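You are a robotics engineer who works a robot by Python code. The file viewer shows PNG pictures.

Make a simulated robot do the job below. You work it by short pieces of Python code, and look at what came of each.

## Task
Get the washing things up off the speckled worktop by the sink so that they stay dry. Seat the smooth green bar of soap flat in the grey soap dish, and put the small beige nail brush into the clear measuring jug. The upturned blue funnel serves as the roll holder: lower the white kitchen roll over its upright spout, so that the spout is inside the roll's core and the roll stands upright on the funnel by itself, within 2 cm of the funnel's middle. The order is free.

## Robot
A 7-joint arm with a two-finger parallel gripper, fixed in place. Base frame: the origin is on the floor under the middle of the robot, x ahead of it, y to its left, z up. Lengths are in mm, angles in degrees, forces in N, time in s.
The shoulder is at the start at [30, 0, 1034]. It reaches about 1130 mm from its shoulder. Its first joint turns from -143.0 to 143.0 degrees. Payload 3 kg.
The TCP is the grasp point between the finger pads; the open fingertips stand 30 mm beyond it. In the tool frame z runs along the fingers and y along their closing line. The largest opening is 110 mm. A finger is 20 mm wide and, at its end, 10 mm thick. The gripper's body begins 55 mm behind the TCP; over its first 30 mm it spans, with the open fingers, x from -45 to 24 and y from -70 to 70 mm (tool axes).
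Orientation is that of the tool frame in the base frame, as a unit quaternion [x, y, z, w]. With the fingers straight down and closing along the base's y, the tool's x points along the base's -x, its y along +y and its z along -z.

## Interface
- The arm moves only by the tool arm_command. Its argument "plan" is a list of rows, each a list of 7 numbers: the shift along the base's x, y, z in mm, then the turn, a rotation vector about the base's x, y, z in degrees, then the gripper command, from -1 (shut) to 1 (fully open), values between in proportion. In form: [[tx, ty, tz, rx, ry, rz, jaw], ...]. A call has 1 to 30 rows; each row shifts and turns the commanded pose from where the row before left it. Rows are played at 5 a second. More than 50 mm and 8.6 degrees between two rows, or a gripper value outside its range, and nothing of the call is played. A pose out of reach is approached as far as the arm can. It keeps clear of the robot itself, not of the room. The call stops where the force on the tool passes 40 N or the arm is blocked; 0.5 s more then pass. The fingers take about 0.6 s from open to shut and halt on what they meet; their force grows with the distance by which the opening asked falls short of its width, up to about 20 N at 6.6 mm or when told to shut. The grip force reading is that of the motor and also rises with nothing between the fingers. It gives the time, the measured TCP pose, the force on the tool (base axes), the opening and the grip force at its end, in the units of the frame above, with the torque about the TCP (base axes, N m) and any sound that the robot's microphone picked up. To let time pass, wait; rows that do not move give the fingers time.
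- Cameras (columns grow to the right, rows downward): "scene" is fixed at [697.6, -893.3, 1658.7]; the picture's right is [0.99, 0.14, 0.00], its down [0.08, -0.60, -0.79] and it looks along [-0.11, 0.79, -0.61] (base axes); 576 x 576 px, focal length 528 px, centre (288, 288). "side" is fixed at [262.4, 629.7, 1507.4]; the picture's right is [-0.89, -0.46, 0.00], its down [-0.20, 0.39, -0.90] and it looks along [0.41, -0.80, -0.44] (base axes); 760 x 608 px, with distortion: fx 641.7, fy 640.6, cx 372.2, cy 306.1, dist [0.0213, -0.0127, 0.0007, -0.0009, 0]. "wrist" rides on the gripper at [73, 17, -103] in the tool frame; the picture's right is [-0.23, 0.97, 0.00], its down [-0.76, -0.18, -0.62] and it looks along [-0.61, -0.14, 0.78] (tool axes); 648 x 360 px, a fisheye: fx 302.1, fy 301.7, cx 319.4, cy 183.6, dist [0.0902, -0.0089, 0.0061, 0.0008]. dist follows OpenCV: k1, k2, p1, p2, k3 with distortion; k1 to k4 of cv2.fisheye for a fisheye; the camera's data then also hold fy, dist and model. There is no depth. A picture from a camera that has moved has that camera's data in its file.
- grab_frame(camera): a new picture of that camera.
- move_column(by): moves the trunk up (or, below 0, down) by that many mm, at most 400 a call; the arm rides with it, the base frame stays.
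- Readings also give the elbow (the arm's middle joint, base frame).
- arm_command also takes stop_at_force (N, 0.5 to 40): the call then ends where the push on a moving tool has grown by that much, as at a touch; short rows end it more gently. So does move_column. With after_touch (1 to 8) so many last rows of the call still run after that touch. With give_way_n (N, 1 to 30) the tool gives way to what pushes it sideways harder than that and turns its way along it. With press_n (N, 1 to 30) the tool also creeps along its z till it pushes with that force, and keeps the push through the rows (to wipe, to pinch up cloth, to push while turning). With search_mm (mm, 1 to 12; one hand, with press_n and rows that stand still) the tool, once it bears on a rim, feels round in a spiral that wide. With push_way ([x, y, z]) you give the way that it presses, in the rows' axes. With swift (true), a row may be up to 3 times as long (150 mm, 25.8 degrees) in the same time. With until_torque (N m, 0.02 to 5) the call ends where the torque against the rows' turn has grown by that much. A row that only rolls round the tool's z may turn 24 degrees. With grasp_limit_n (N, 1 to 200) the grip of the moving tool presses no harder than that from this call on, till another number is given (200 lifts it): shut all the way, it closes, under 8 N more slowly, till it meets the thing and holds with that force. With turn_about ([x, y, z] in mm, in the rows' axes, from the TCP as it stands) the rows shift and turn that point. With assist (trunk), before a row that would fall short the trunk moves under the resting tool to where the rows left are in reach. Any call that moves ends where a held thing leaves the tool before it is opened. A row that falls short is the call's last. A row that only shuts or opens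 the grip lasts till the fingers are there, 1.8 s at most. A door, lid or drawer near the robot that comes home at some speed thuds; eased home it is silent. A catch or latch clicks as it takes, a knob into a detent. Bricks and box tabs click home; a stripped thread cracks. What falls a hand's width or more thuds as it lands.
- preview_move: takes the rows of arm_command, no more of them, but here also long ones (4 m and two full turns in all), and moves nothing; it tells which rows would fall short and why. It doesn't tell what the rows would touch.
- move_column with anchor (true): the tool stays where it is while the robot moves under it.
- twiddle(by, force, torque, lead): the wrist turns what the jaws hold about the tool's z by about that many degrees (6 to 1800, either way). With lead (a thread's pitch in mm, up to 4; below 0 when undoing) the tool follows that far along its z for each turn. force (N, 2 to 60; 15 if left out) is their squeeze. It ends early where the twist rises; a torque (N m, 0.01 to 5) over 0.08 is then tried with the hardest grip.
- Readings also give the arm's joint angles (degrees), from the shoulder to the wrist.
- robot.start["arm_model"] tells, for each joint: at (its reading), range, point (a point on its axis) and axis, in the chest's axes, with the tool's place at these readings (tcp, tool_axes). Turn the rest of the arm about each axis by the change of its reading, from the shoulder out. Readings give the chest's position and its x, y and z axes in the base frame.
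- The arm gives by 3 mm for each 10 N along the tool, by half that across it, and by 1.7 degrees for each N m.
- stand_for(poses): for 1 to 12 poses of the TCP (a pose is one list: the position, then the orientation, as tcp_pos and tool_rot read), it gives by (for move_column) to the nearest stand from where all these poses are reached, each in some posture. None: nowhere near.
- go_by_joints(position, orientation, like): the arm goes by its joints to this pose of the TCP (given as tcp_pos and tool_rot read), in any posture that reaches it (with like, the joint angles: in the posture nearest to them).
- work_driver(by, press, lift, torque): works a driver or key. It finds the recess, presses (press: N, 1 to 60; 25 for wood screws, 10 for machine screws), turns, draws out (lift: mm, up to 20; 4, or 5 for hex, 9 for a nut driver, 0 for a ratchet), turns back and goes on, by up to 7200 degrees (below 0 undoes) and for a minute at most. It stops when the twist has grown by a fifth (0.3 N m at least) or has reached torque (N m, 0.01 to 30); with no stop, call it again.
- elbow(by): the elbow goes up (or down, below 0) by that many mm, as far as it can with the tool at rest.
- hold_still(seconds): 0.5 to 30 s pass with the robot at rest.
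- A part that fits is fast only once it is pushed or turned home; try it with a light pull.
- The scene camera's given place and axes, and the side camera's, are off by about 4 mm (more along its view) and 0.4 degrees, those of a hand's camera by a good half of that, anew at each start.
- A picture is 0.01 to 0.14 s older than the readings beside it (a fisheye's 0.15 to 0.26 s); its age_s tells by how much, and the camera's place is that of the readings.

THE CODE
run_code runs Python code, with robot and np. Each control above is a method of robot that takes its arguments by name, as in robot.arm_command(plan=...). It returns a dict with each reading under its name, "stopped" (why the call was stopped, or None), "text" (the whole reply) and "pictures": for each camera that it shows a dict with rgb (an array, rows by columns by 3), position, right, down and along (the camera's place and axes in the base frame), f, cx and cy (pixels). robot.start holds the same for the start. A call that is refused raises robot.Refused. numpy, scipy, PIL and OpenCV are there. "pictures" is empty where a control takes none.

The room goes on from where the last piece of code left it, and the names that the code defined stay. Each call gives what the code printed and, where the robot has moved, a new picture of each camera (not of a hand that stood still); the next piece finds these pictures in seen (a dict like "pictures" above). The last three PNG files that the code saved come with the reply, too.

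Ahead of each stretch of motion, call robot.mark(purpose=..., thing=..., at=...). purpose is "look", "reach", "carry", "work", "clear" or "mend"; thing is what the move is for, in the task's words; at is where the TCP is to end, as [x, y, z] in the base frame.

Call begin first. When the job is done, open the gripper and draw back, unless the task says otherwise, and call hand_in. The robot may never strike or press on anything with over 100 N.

Request:
begin()

```text
The code runs in /workdir/runs/start0.
time: 0.0
tcp_pos: [399.9, -301.1, 1334.8]
tool_rot: [0.0, 1.0, 0.0, 0.001]
ft_force: [-0.4, 0.5, -0.1]
torque: [0.03, -0.02, 0.03]
opening: 109.9
gripper_force: 0.1
joint angles: [38.9, 5.3, 0.2, 16.8, -0.4, 32.3, -39.1]
elbow: [214.7, -151.8, 1607.7]
trunk travel left (down, up): [-412.0, 78.0]
chest position: [1.0, 0.1, 1118.1]
chest axes: [[1.0, 0.0, -0.0004], [0.0, 1.0, 0.0], [0.0004, 0.0, 1.0]]
at 0 s; pictures: scene, wrist, side
```

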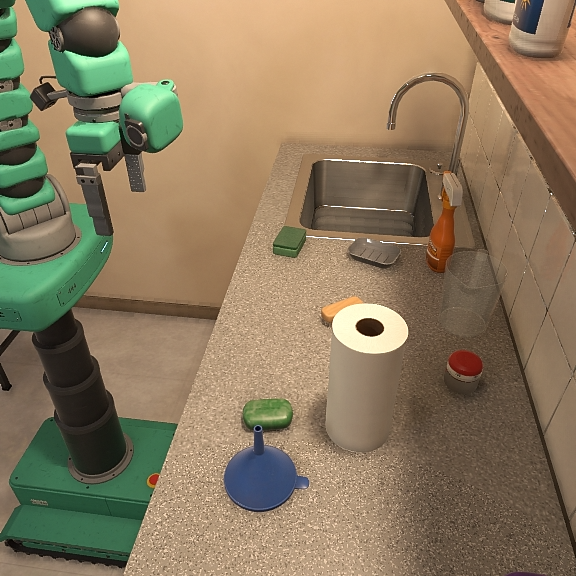

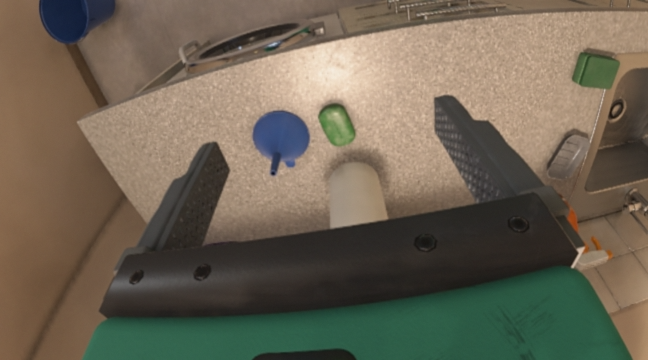

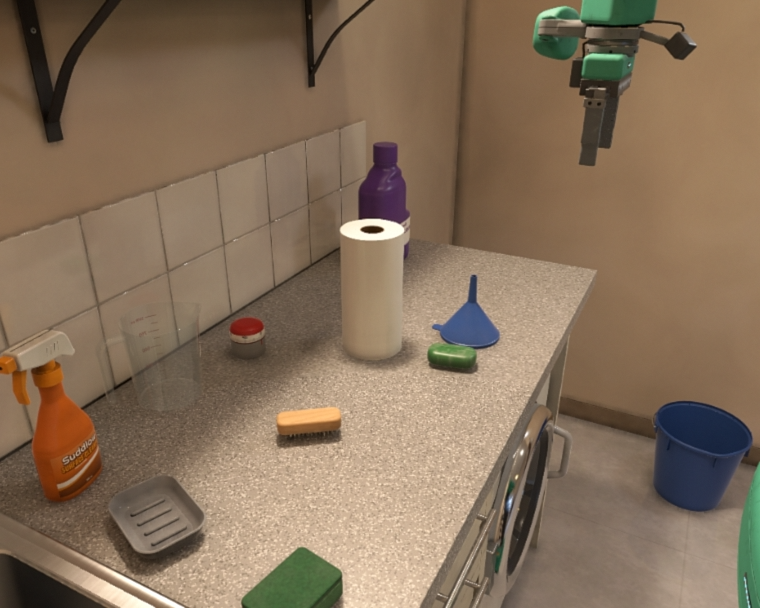

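```python
import numpy as np, cv2
from PIL import Image
S=robot.start
print({k:v for k,v in S.items() if k not in('pictures',)})
for n,p in S['pictures'].items():
    print(n,{k:v for k,v in p.items() if k!='rgb'})
    Image.fromarray(p['rgb']).save(f'start_{n}.png')
import os; print(os.getcwd())
```

```text
{'stopped': None, 'text': 'time: 0.0\ntcp_pos: [399.9, -301.1, 1334.8]\ntool_rot: [0.0, 1.0, 0.0, 0.001]\nft_force: [-0.4, 0.5, -0.1]\ntorque: [0.03, -0.02, 0.03]\nopening: 109.9\ngripper_force: 0.1\njoint angles: [38.9, 5.3, 0.2, 16.8, -0.4, 32.3, -39.1]\nelbow: [214.7, -151.8, 1607.7]\ntrunk travel left (down, up): [-412.0, 78.0]\nchest position: [1.0, 0.1, 1118.1]\nchest axes: [[1.0, 0.0, -0.0004], [0.0, 1.0, 0.0], [0.0004, 0.0, 1.0]]', 'time': 0.0, 'tcp_pos': [399.9, -301.1, 1334.8], 'tool_rot': [0.0, 1.0, 0.0, 0.001], 'ft_force': [-0.4, 0.5, -0.1], 'torque': [0.03, -0.02, 0.03], 'opening': 109.9, 'gripper_force': 0.1, 'joint angles': [38.9, 5.3, 0.2, 16.8, -0.4, 32.3, -39.1], 'elbow': [214.7, -151.8, 1607.7], 'trunk travel left (down, up)': [-412.0, 78.0], 'chest position': [1.0, 0.1, 1118.1], 'chest axes': [[1.0, 0.0, -0.0004], [0.0, 1.0, 0.0], [0.0004, 0.0, 1.0]], 'arm_model': {'at': [38.9, 5.28, 0.21, 16.77, -0.4, 32.35, -39.06], 'range': [[-141.0, 141.0], [-24.0, 37.0], [-36.0, 36.0], [-17.0, 37.0], [-164.0, 164.0], [-39.0, 39.0], [-172.0, 172.0]], 'point': [[29.6, 0.0, -83.5], [45.0, -12.4, 143.9], [75.3, -37.3, 282.4], [213.4, -151.0, 488.2], [268.8, -196.0, 497.1], [398.0, -300.8, 413.4], [398.0, -300.8, 353.4]], 'axis': [[0.0004, 0.0, -1.0], [1.8838, 2.3348, 0.0006], [1.4976, -1.2082, -0.5456], [2.5178, 3.108, 0.0287], [0.7705, -0.6254, 0.1232], [1.8904, 2.3294, 0.0005], [0.0006, -0.0003, -1.0]], 'slides': [False, False, False, False, False, False, False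], 'tcp': [398.1, -300.9, 218.4], 'tool_axes': [[-1.0, 0.0, -0.0006], [0.0, 1.0, -0.0003], [0.0006, -0.0003, -1.0]]}}
scene {'position': array([ 697.6, -893.3, 1658.7]), 'right': array([0.9907, 0.1362, 0.    ]), 'down': array([ 0.0831, -0.6042, -0.7925]), 'along': array([-0.108 ,  0.7851, -0.6099]), 'f': 527.9, 'cx': 288.0, 'cy': 288.0, 'age_s': 0.092}
wrist {'position': array([ 325.7, -284. , 1437.1]), 'right': array([ 2.266e-01,  9.739e-01, -6.000e-04]), 'down': array([ 0.7614, -0.1767,  0.6237]), 'along': array([ 0.6074, -0.1418, -0.7816]), 'f': 302.1, 'cx': 319.4, 'cy': 183.6, 'fy': 301.7, 'dist': array([ 0.0902, -0.0089,  0.0061,  0.0008]), 'model': 'fisheye', 'age_s': 0.243}
side {'position': array([ 262.4,  629.7, 1507.4]), 'right': array([-0.8872, -0.4614,  0.    ]), 'down': array([-0.2019,  0.3883, -0.8992]), 'along': array([ 0.4149, -0.7977, -0.4376]), 'f': 641.7, 'cx': 372.2, 'cy': 306.1, 'fy': 640.6, 'dist': array([ 0.0213, -0.0127,  0.0007, -0.0009,  0.    ]), 'model': 'radial', 'age_s': 0.076}
/workdir/runs/start0
at 0 s; pictures: start_scene.png, start_wrist.png, start_side.png
```

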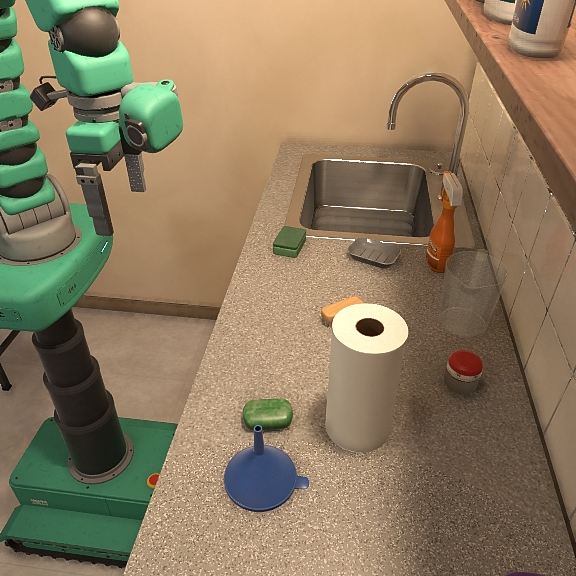

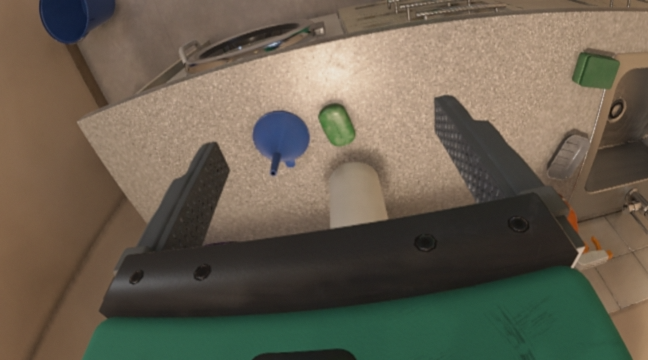

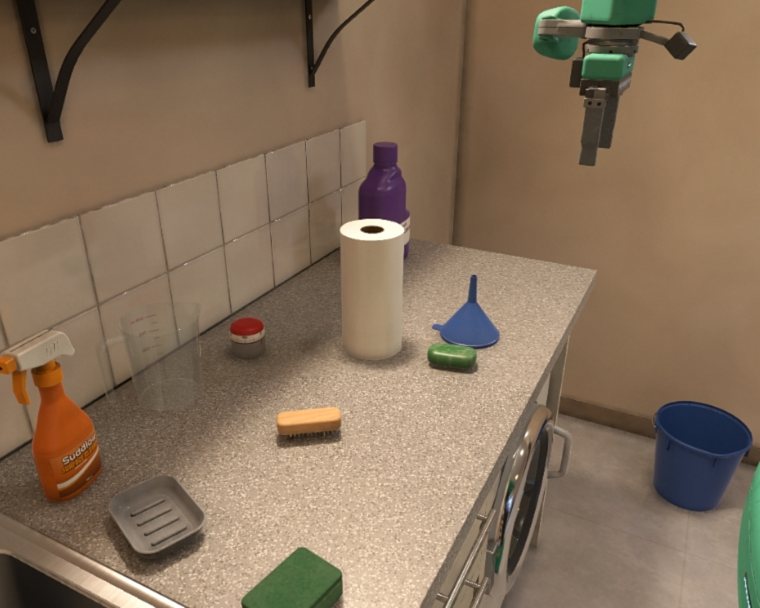

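```python
from scipy.spatial.transform import Rotation as R
from scipy.optimize import least_squares
from PIL import ImageDraw
def camK(p): return np.array([[p['f'],0,p['cx']],[0,p.get('fy',p['f']),p['cy']],[0,0,1.]])
def camR(p): return np.array([p['right'],p['down'],p['along']],float)
def proj(p,X):
    X=np.atleast_2d(np.array(X,float)); c=(X-np.array(p['position']))@camR(p).T
    m=p.get('model')
    if m=='fisheye':
        r=np.hypot(c[:,0],c[:,1]); th=np.arctan2(r,c[:,2]); k=p['dist']
        td=th*(1+k[0]*th**2+k[1]*th**4+k[2]*th**6+k[3]*th**8)
        s=td/np.maximum(r,1e-9); x=c[:,0]*s;y=c[:,1]*s
    else:
        x=c[:,0]/c[:,2]; y=c[:,1]/c[:,2]
        if m=='radial':
            k1,k2,p1,p2,k3=p['dist']; r2=x*x+y*y; g=1+k1*r2+k2*r2**2+k3*r2**3
            x,y=x*g+2*p1*x*y+p2*(r2+2*x*x), y*g+p1*(r2+2*y*y)+2*p2*x*y
    return np.stack([p['f']*x+p['cx'],p.get('fy',p['f'])*y+p['cy']],1)
def ray(p,uv):
    uv=np.array(uv,float).reshape(-1,1,2); m=p.get('model')
    if m=='fisheye': n=cv2.fisheye.undistortPoints(uv,camK(p),np.array(p['dist']))
    elif m=='radial': n=cv2.undistortPoints(uv,camK(p),np.array(p['dist']))
    else: n=cv2.undistortPoints(uv,camK(p),None)
    n=n.reshape(-1,2); d=np.c_[n,np.ones(len(n))]@camR(p)
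    d/=np.linalg.norm(d,axis=1,keepdims=True)
    return d[0] if len(d)==1 else d
def onz(p,uv,z):
    d=ray(p,uv); o=np.array(p['position'])
    return o+d*((z-o[2])/d[...,2])[...,None]
def tri(*obs):
    A=np.zeros((3,3));b=np.zeros(3);L=[]
    for p,uv in obs:
        d=ray(p,uv);o=np.array(p['position']);M=np.eye(3)-np.outer(d,d);A+=M;b+=M@o;L.append((M,o))
    X=np.linalg.solve(A,b)
    return X.round(1),[round(float(np.linalg.norm(M@(X-o))),1) for M,o in L]
def crop(p,box,s=6,name=None,pts=None,lines=None,grid=10,gain=1.0):
    x0,y0,x1,y1=box
    arr=np.clip(p['rgb'].astype(float)*gain,0,255).astype(np.uint8)
    im=Image.fromarray(arr).crop(box).resize(((x1-x0)*s,(y1-y0)*s),Image.BICUBIC)
    d=ImageDraw.Draw(im)
    f=lambda u,v:((u-x0+.5)*s,(v-y0+.5)*s)
    if grid:
        for u in range(-(-x0//grid)*grid,x1,grid):
            a=f(u,y0)[0]; d.line([(a,0),(a,6)],fill='yellow'); d.text((a+1,7),str(u),fill='yellow')
        for v in range(-(-y0//grid)*grid,y1,grid):
            a=f(x0,v)[1]; d.line([(0,a),(6,a)],fill='yellow'); d.text((8,a-5),str(v),fill='yellow')
    for q in (pts if pts is not None else []):
        a,b=f(*q); d.ellipse([a-2,b-2,a+2,b+2],fill='red')
    for L in (lines or []):
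        d.line([f(*q) for q in L],fill='red',width=1)
    if name: im.save(name)
    return im
def hcat(ims,name):
    W=sum(i.width for i in ims);H=max(i.height for i in ims)
    o=Image.new('RGB',(W,H));x=0
    for i in ims:o.paste(i,(x,0));x+=i.width
    o.save(name)
P0=S['pictures'];sc,sd,wr=P0['scene'],P0['side'],P0['wrist']
crop(sc,(210,280,430,520),5,'a.png',grid=20)
crop(sd,(320,200,520,390),6,'b.png',grid=20)
crop(wr,(230,80,410,240),6,'c.png',grid=20)
```

```text
at 0 s; pictures: a.png, b.png, c.png
```

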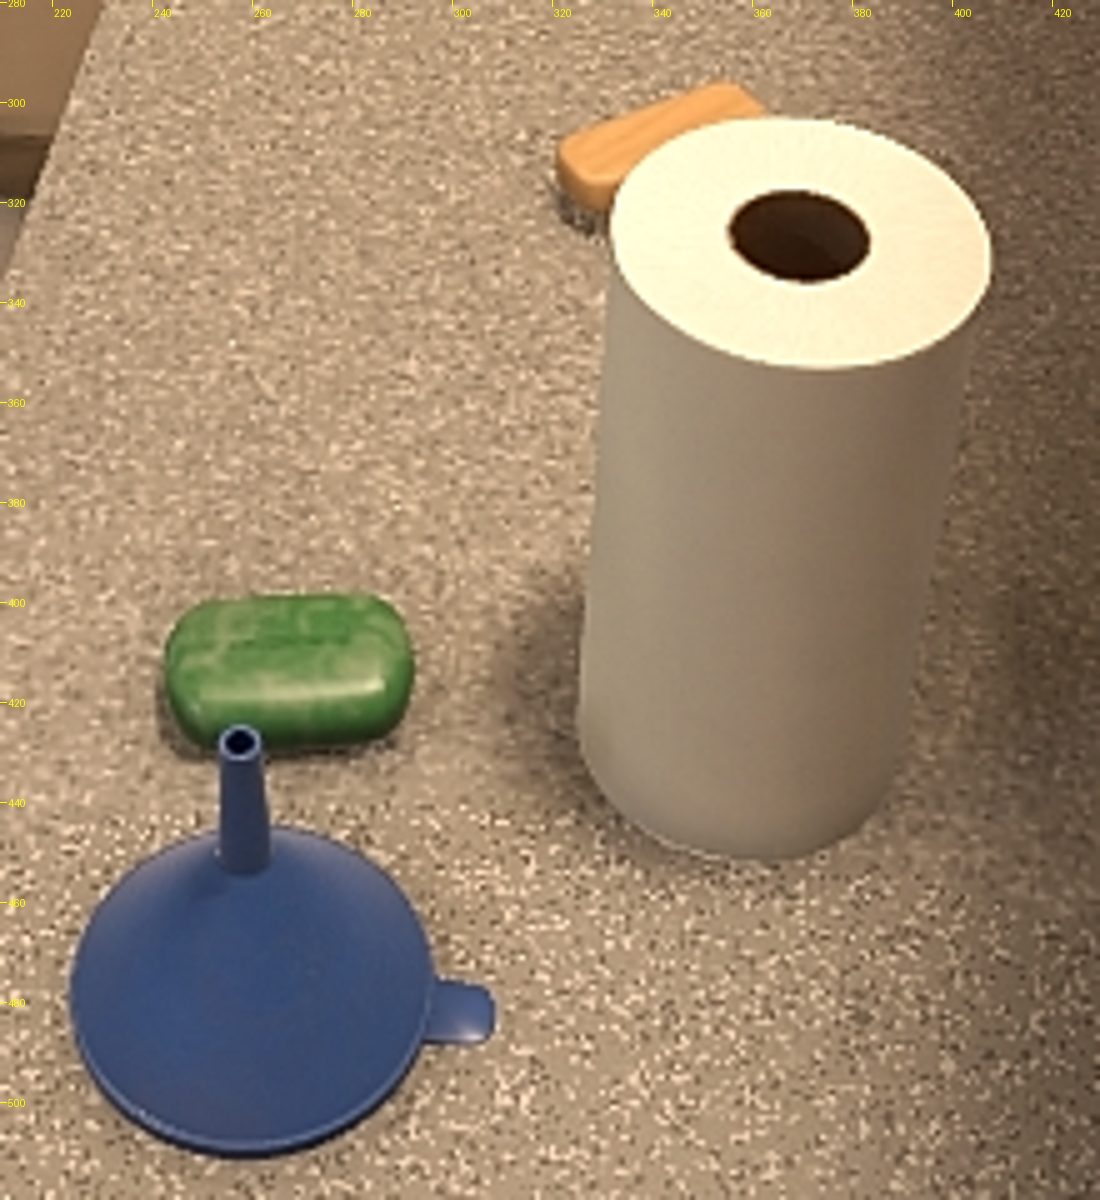

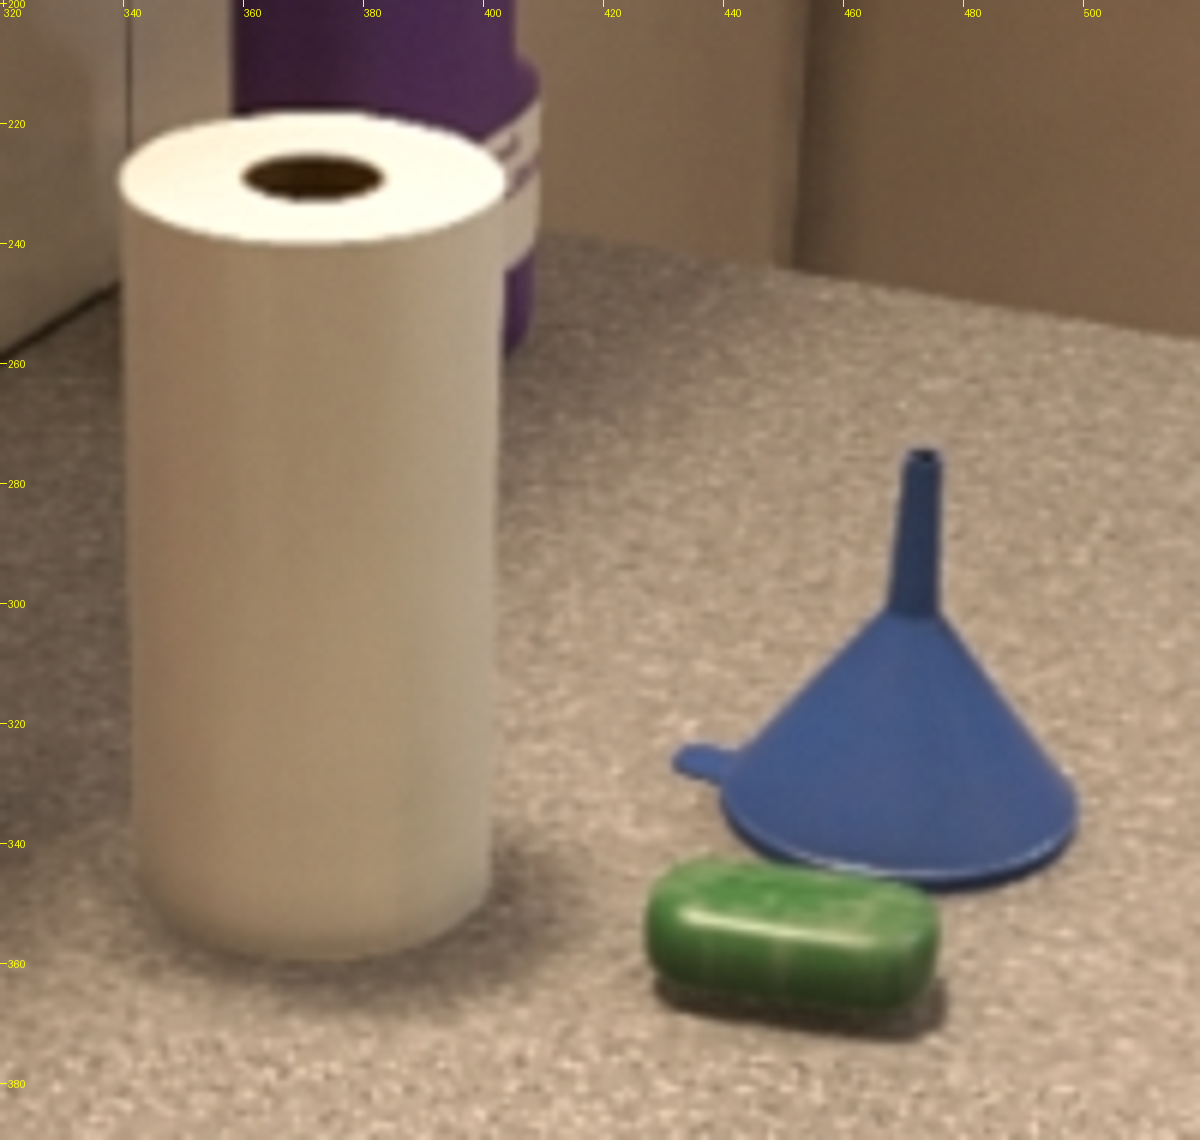

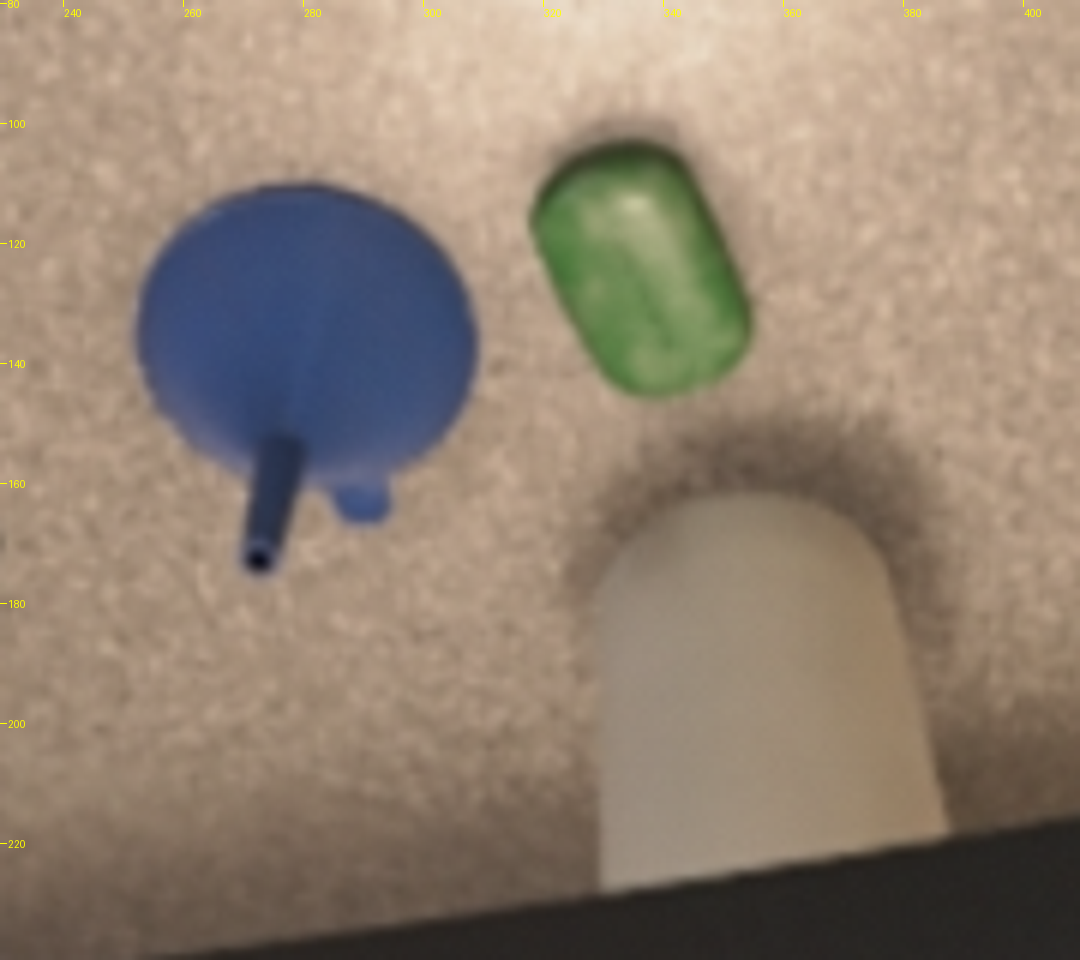

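```python
def c2(box,s,x,y): return (box[0]+x/s-.5, box[1]+y/s-.5)
A=lambda x,y:c2((210,280),5,x,y);B=lambda x,y:c2((320,200),6,x,y);C=lambda x,y:c2((230,80),6,x,y)
print('spout',tri((sc,A(240,741)),(sd,B(923,455)),(wr,C(258,559))))
print('spout',tri((sc,A(240,741)),(sd,B(923,455))))
print('rolltop',tri((sc,A(800,236)),(sd,B(313,177))))
print('soap',tri((sc,A(289,672)),(sd,B(792,936)),(wr,C(642,270))))
print('tab',tri((sc,A(494,1014)),(sd,B(678,752)),(wr,C(366,522))))
print('funnel base',tri((sc,A(251,988)),(sd,B(899,803)),(wr,C(307,335))))
crop(sc,(310,160,530,400),5,'a.png',grid=20)
crop(sd,(80,280,360,460),4,'b.png',grid=20)
crop(sd,(90,460,230,570),8,'c.png',grid=10)
```

```text
spout (array([ 594.6, -425.7, 1039.8]), [5.4, 5.6, 0.3])
spout (array([ 594.6, -425.4, 1039.8]), [5.5, 5.5])
rolltop (array([ 741.9, -300.8, 1142.7]), [5.4, 5.4])
soap (array([ 587.6, -312.1,  930.1]), [6.0, 5.3, 1.2])
tab (array([ 670.4, -425.8,  918.2]), [5.2, 5.8, 1.2])
funnel base (array([ 593.9, -425.6,  917.5]), [5.6, 5.6, 0.6])
at 0 s; pictures: a.png, b.png, c.png
```

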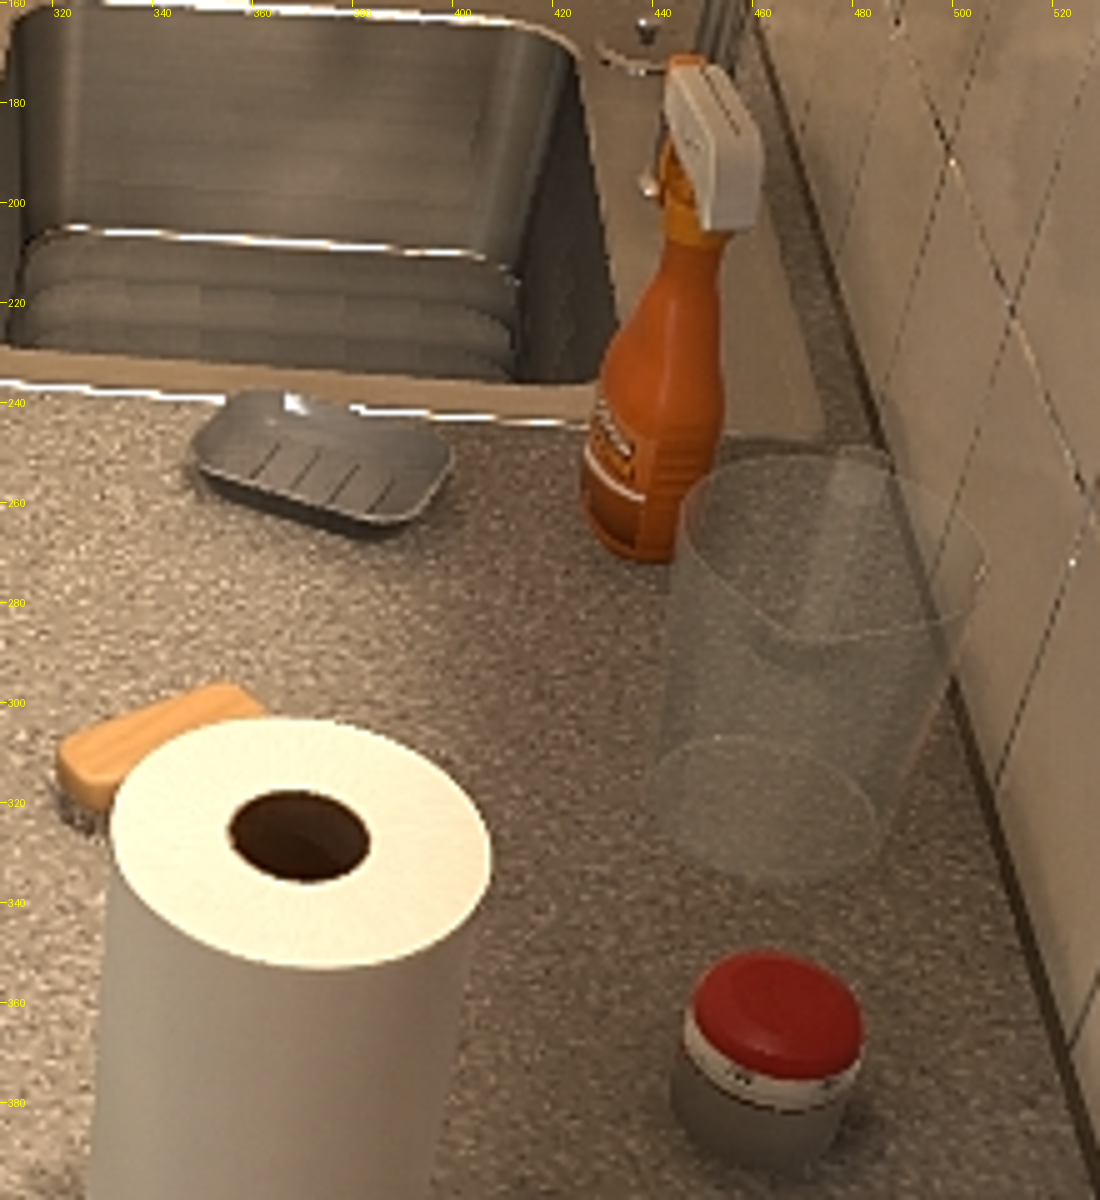

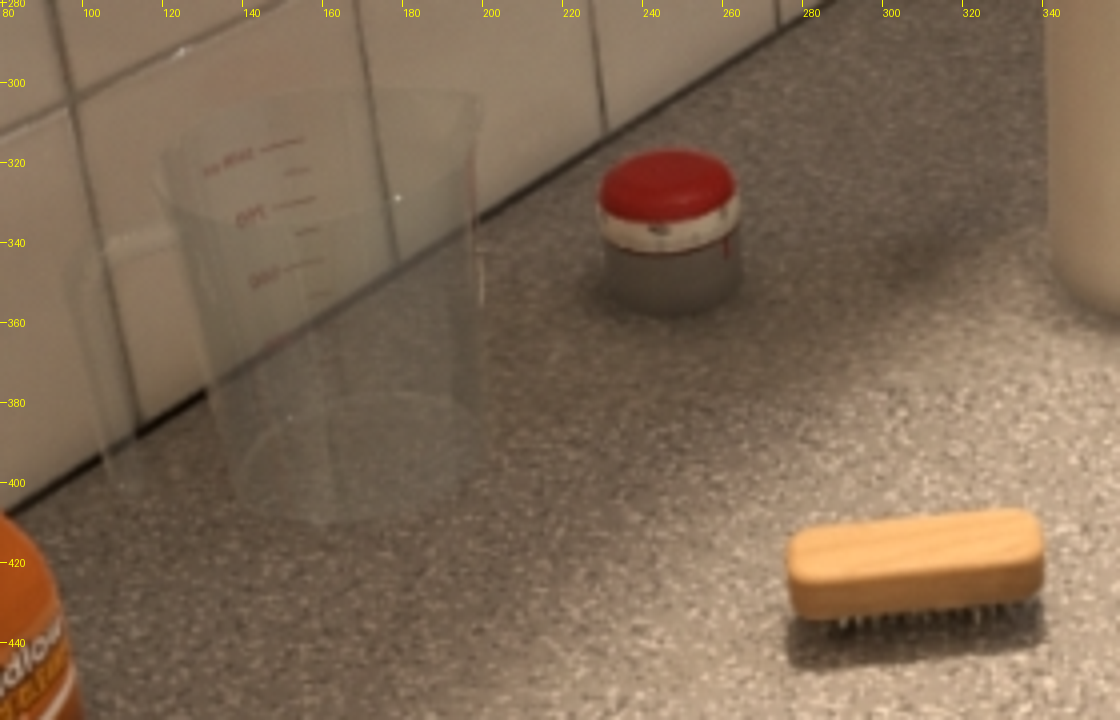

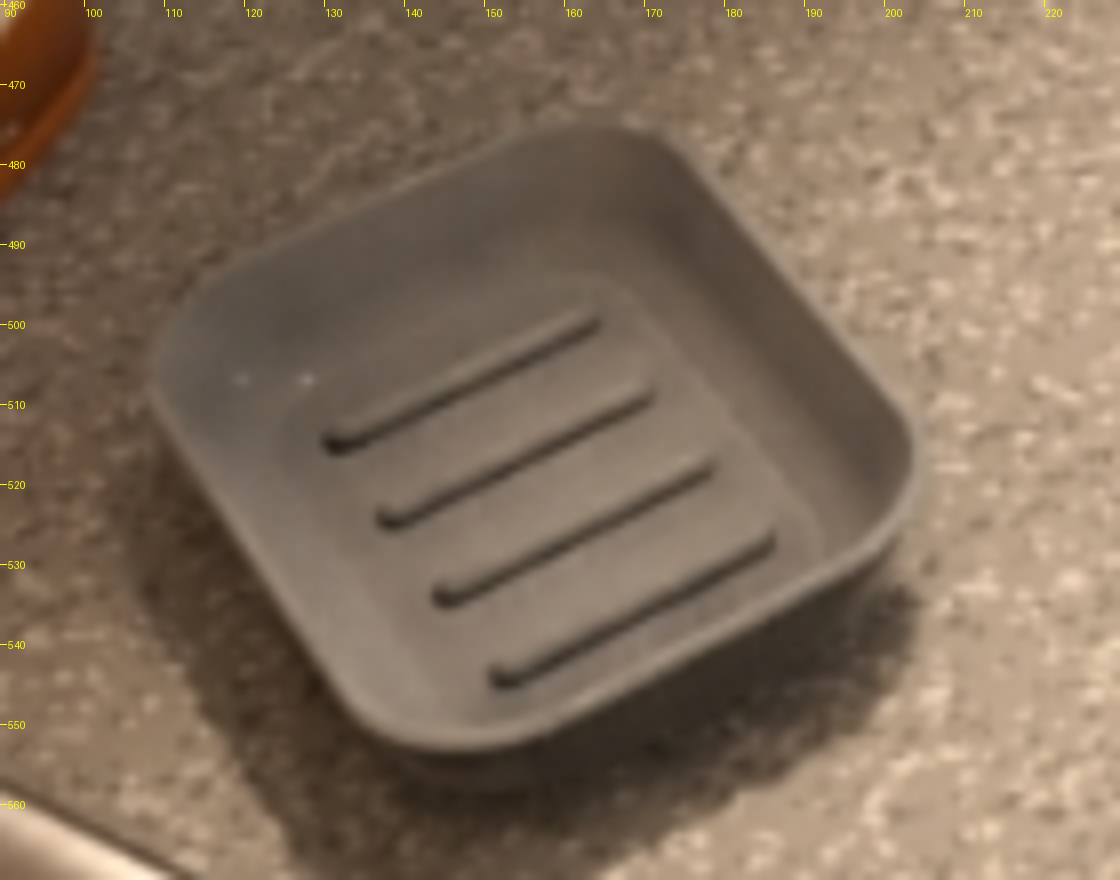

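```python
def grab(cam,n=6):
    ims=[]
    for i in range(n):
        r=robot.grab_frame(camera=cam); p=r['pictures'][cam]; ims.append(p['rgb'].astype(float))
    q=dict(p); q['rgb']=np.clip(np.mean(ims,0)+.5,0,255).astype(np.uint8); q['sd']=np.std(ims,0).mean()
    return q
sc=grab('scene');sd=grab('side');wr=grab('wrist')
print(sc['sd'],sd['sd'],wr['sd'])
def rect(p,z,x0,x1,y0,y1,res=1.0):
    # picture: columns = -y ... rows = -x (view from above, robot at the bottom)
    ys=np.arange(y1,y0,-res);xs=np.arange(x1,x0,-res)
    Y,X=np.meshgrid(ys,xs)
    uv=proj(p,np.c_[X.ravel(),Y.ravel(),np.full(X.size,z)]).astype(np.float32)
    return cv2.remap(p['rgb'],uv[:,0].reshape(X.shape),uv[:,1].reshape(X.shape),cv2.INTER_CUBIC)
ims=[rect(p,914,400,1080,-650,400) for p in (sc,sd,wr)]
Image.fromarray(np.vstack(ims)).save('a.png')
hcat([crop(sc,(60,130,160,250),7),crop(sd,(560,70,640,180),8)],'b.png')
crop(wr,(0,0,648,360),2,'c.png',grid=40)
```

```text
0.6909947172431349 0.669712223288389 6.0371908151021
at 0 s; pictures: b.png, c.png
```

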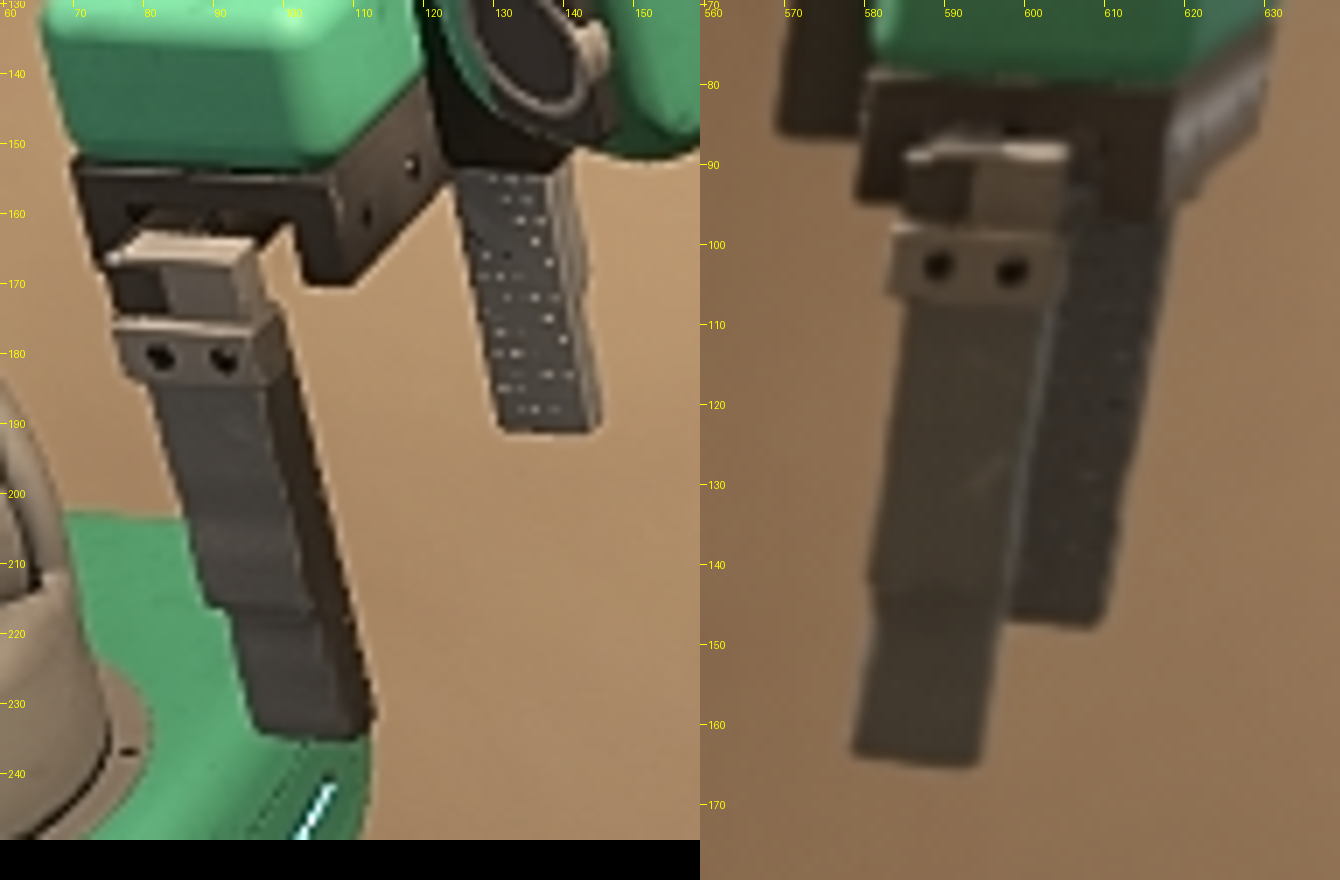

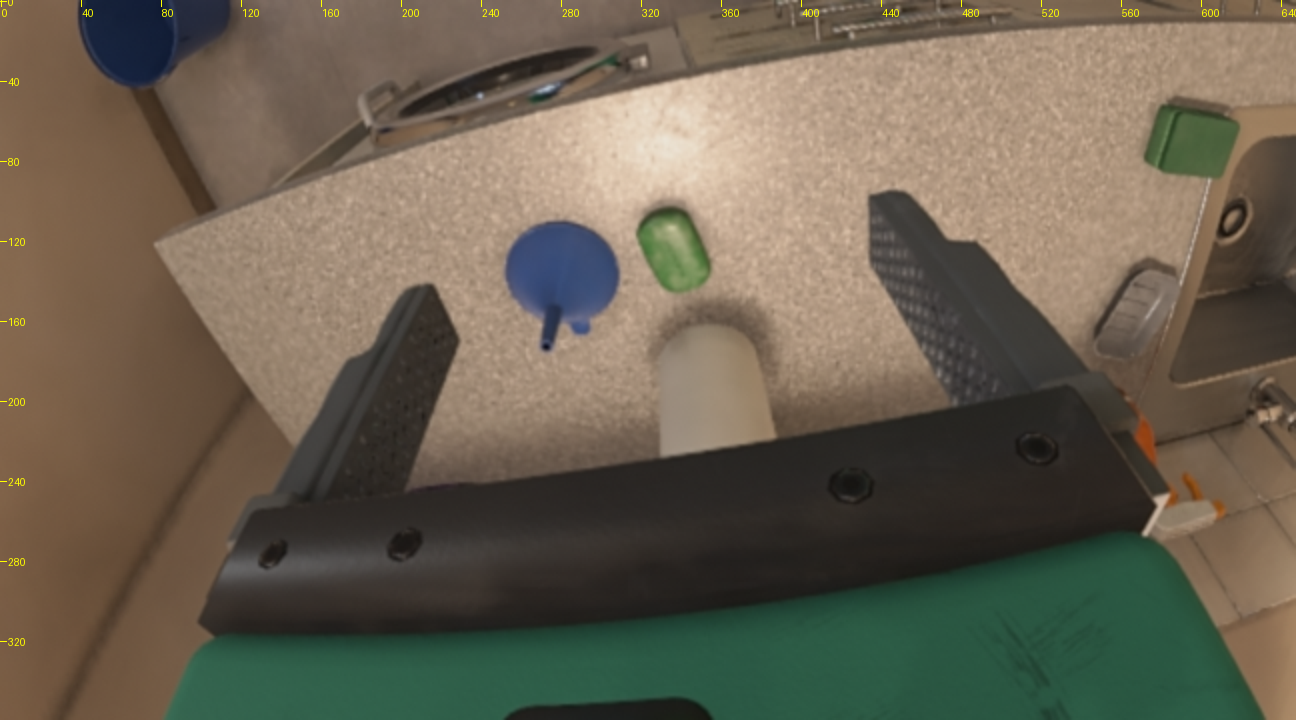

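View /workdir/runs/start0/a.png

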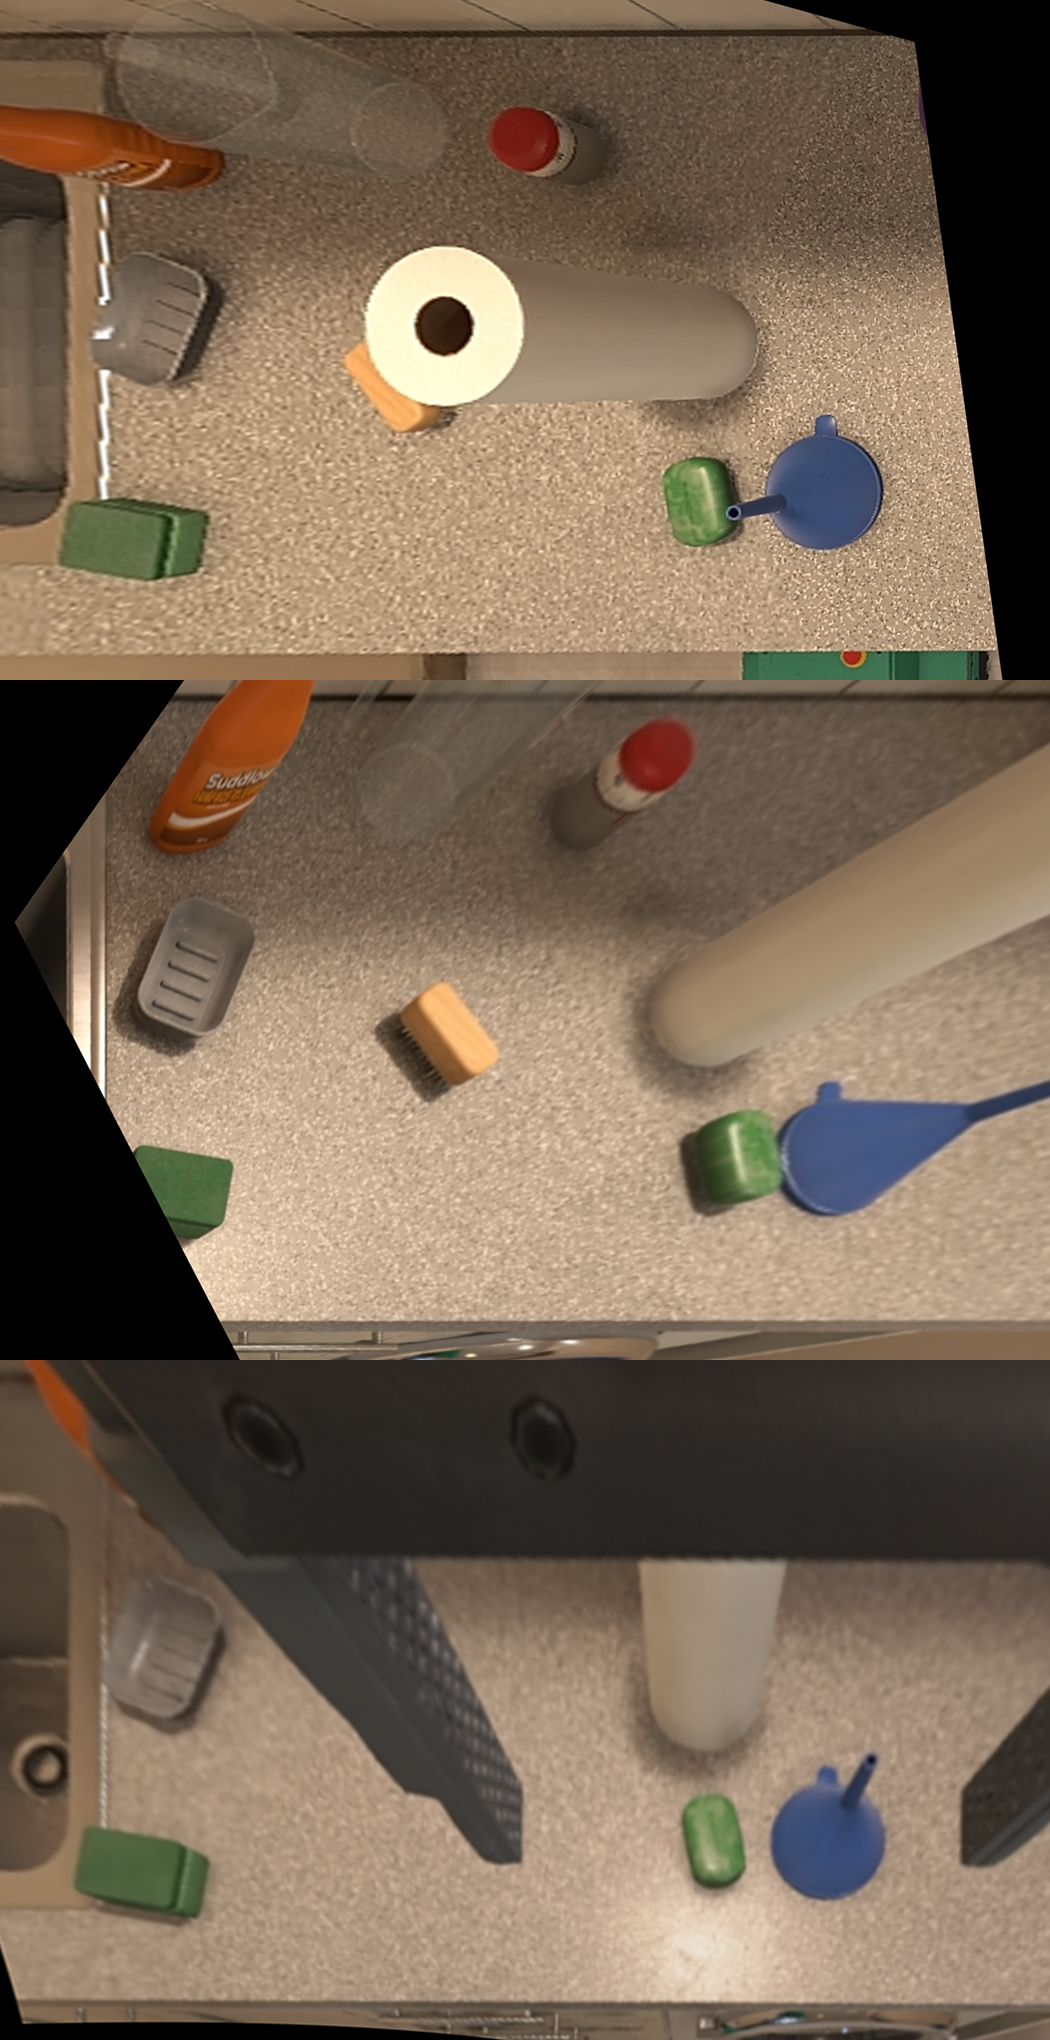

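```python
def hp(im,s1=1.2,s2=5):
    g=cv2.cvtColor(im,cv2.COLOR_RGB2GRAY).astype(np.float32)
    return cv2.GaussianBlur(g,(0,0),s1)-cv2.GaussianBlur(g,(0,0),s2)
def match(pa,pb,z=914,x0=430,x1=1040,y0=-650,y1=290,W=30,Sr=22,step=40,thr=0.3):
    ra,rb=rect(pa,z,x0,x1,y0,y1),rect(pb,z,x0,x1,y0,y1)
    a,b=hp(ra),hp(rb);out=[]
    for r in range(W+Sr,a.shape[0]-W-Sr,step):
        for c in range(W+Sr,a.shape[1]-W-Sr,step):
            t=a[r-W:r+W,c-W:c+W]; s=b[r-W-Sr:r+W+Sr,c-W-Sr:c+W+Sr]
            if t.std()<0.5 or s.std()<0.5 or np.abs(t).max()>5.5*t.std() or np.abs(s).max()>6*s.std(): continue
            m=cv2.matchTemplate(s,t,cv2.TM_CCOEFF_NORMED)
            i,j=np.unravel_index(m.argmax(),m.shape)
            if i in(0,2*Sr) or j in (0,2*Sr): continue
            m2=m.copy();m2[max(0,i-4):i+5,max(0,j-4):j+5]=0
            if m[i,j]<thr or m[i,j]<1.5*m2.max(): continue
            di=(m[i-1,j]-m[i+1,j])/(2*(m[i-1,j]-2*m[i,j]+m[i+1,j]));dj=(m[i,j-1]-m[i,j+1])/(2*(m[i,j-1]-2*m[i,j]+m[i,j+1]))
            Xa=np.array([x1-(r-.5),y1-(c-.5),z]);Xb=Xa-np.array([i+di-Sr,j+dj-Sr,0])
            out.append((proj(pa,Xa)[0],proj(pb,Xb)[0],Xa,Xb-Xa,m[i,j]))
    return out
M1=match(sc,sd);M2=match(sc,wr);M3=match(sd,wr)
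for M in (M1,M2,M3):
    print(len(M))
    for m in M[::max(1,len(M)//8)]: print(m[2],m[3].round(1),round(m[4],2))
T0=np.array(S['tcp_pos']);R0=R.from_quat(S['tool_rot'])
def fing(op): return np.array([[x,s*(op/2+t),30] for s in(1,-1) for t in(0,10) for x in(10,-10)])
F=fing(109.9);Fw=T0+R0.apply(F)
hcat([crop(sc,(80,170,160,250),8,pts=proj(sc,Fw)),crop(sd,(560,120,640,180),8,pts=proj(sd,Fw))],'b.png')
hcat([crop(wr,(180,120,260,200),8,pts=proj(wr,Fw)),crop(wr,(410,80,490,160),8,pts=proj(wr,Fw))],'c.png')
print(np.c_[F,proj(sc,Fw),proj(sd,Fw),proj(wr,Fw)].round(1))
```

```text
135
[988.5  78.5 914. ] [15.5  1.2  0. ] 0.66
[ 948.5 -441.5  914. ] [13.7 -1.3  0. ] 0.6
[868.5 -41.5 914. ] [14.2  0.7  0. ] 0.71
[ 828.5 -321.5  914. ] [13.2 -0.3  0. ] 0.59
[ 708.5 -521.5  914. ] [11.9 -0.9  0. ] 0.58
[628.5 158.5 914. ] [13.6  1.3  0. ] 0.73
[588.5  38.5 914. ] [13.   1.2  0. ] 0.84
[ 548.5 -201.5  914. ] [12.2  0.5  0. ] 0.84
[ 508.5 -281.5  914. ] [11.8  0.3  0. ] 0.73
76
[ 828.5 -161.5  914. ] [10.3 -2.1  0. ] 0.43
[748.5 238.5 914. ] [14.  -6.4  0. ] 0.69
[ 708.5 -401.5  914. ] [ 7.5 -0.6  0. ] 0.59
[ 668.5 -281.5  914. ] [ 9.4 -0.6  0. ] 0.55
[ 628.5 -241.5  914. ] [ 9.3 -0.6  0. ] 0.71
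[ 588.5 -241.5  914. ] [ 9.4 -0.5  0. ] 0.62
[ 548.5 -121.5  914. ] [10.7 -0.2  0. ] 0.41
[508.5  38.5 914. ] [12.2 -0.3  0. ] 0.83
[ 508.5 -441.5  914. ] [8.3 0.8 0. ] 0.73
77
[ 868.5 -161.5  914. ] [-3.5 -1.9  0. ] 0.3
[ 788.5 -241.5  914. ] [-4.  -1.6  0. ] 0.48
[ 748.5 -521.5  914. ] [-6.1  0.6  0. ] 0.76
[ 708.5 -401.5  914. ] [-4.5 -0.   0. ] 0.7
[ 668.5 -201.5  914. ] [-3.1 -1.1  0. ] 0.75
[ 628.5 -241.5  914. ] [-3.1 -0.7  0. ] 0.87
[548.5  78.5 914. ] [-0.4 -1.4  0. ] 0.86
[508.5  78.5 914. ] [-0.1 -1.3  0. ] 0.89
[ 508.5 -401.5  914. ] [-3.2  0.8  0. ] 0.84
[[ 10.   55.   30.  137.  193.1 594.8 165.8 427.2  99.4]
 [-10.   55.   30.  150.4 194.  579.1 164.2 428.5 134.9]
 [ 10.   65.   30.  139.4 189.9 593.4 167.5 446.9  96.1]
 [-10.   65.   30.  152.7 190.8 577.6 165.8 447.  131.7]
 [ 10.  -55.   30.  105.8 233.2 609.  149.5 213.3 143.8]
 [-10.  -55.   30.  120.8 234.3 594.7 148.1 228.  173.6]
 [ 10.  -65.   30.  102.5 237.3 610.1 148.2 197.  147.8]
 [-10.  -65.   30.  117.7 238.5 595.9 146.8 212.4 176.8]]
at 0 s; pictures: b.png, c.png
```

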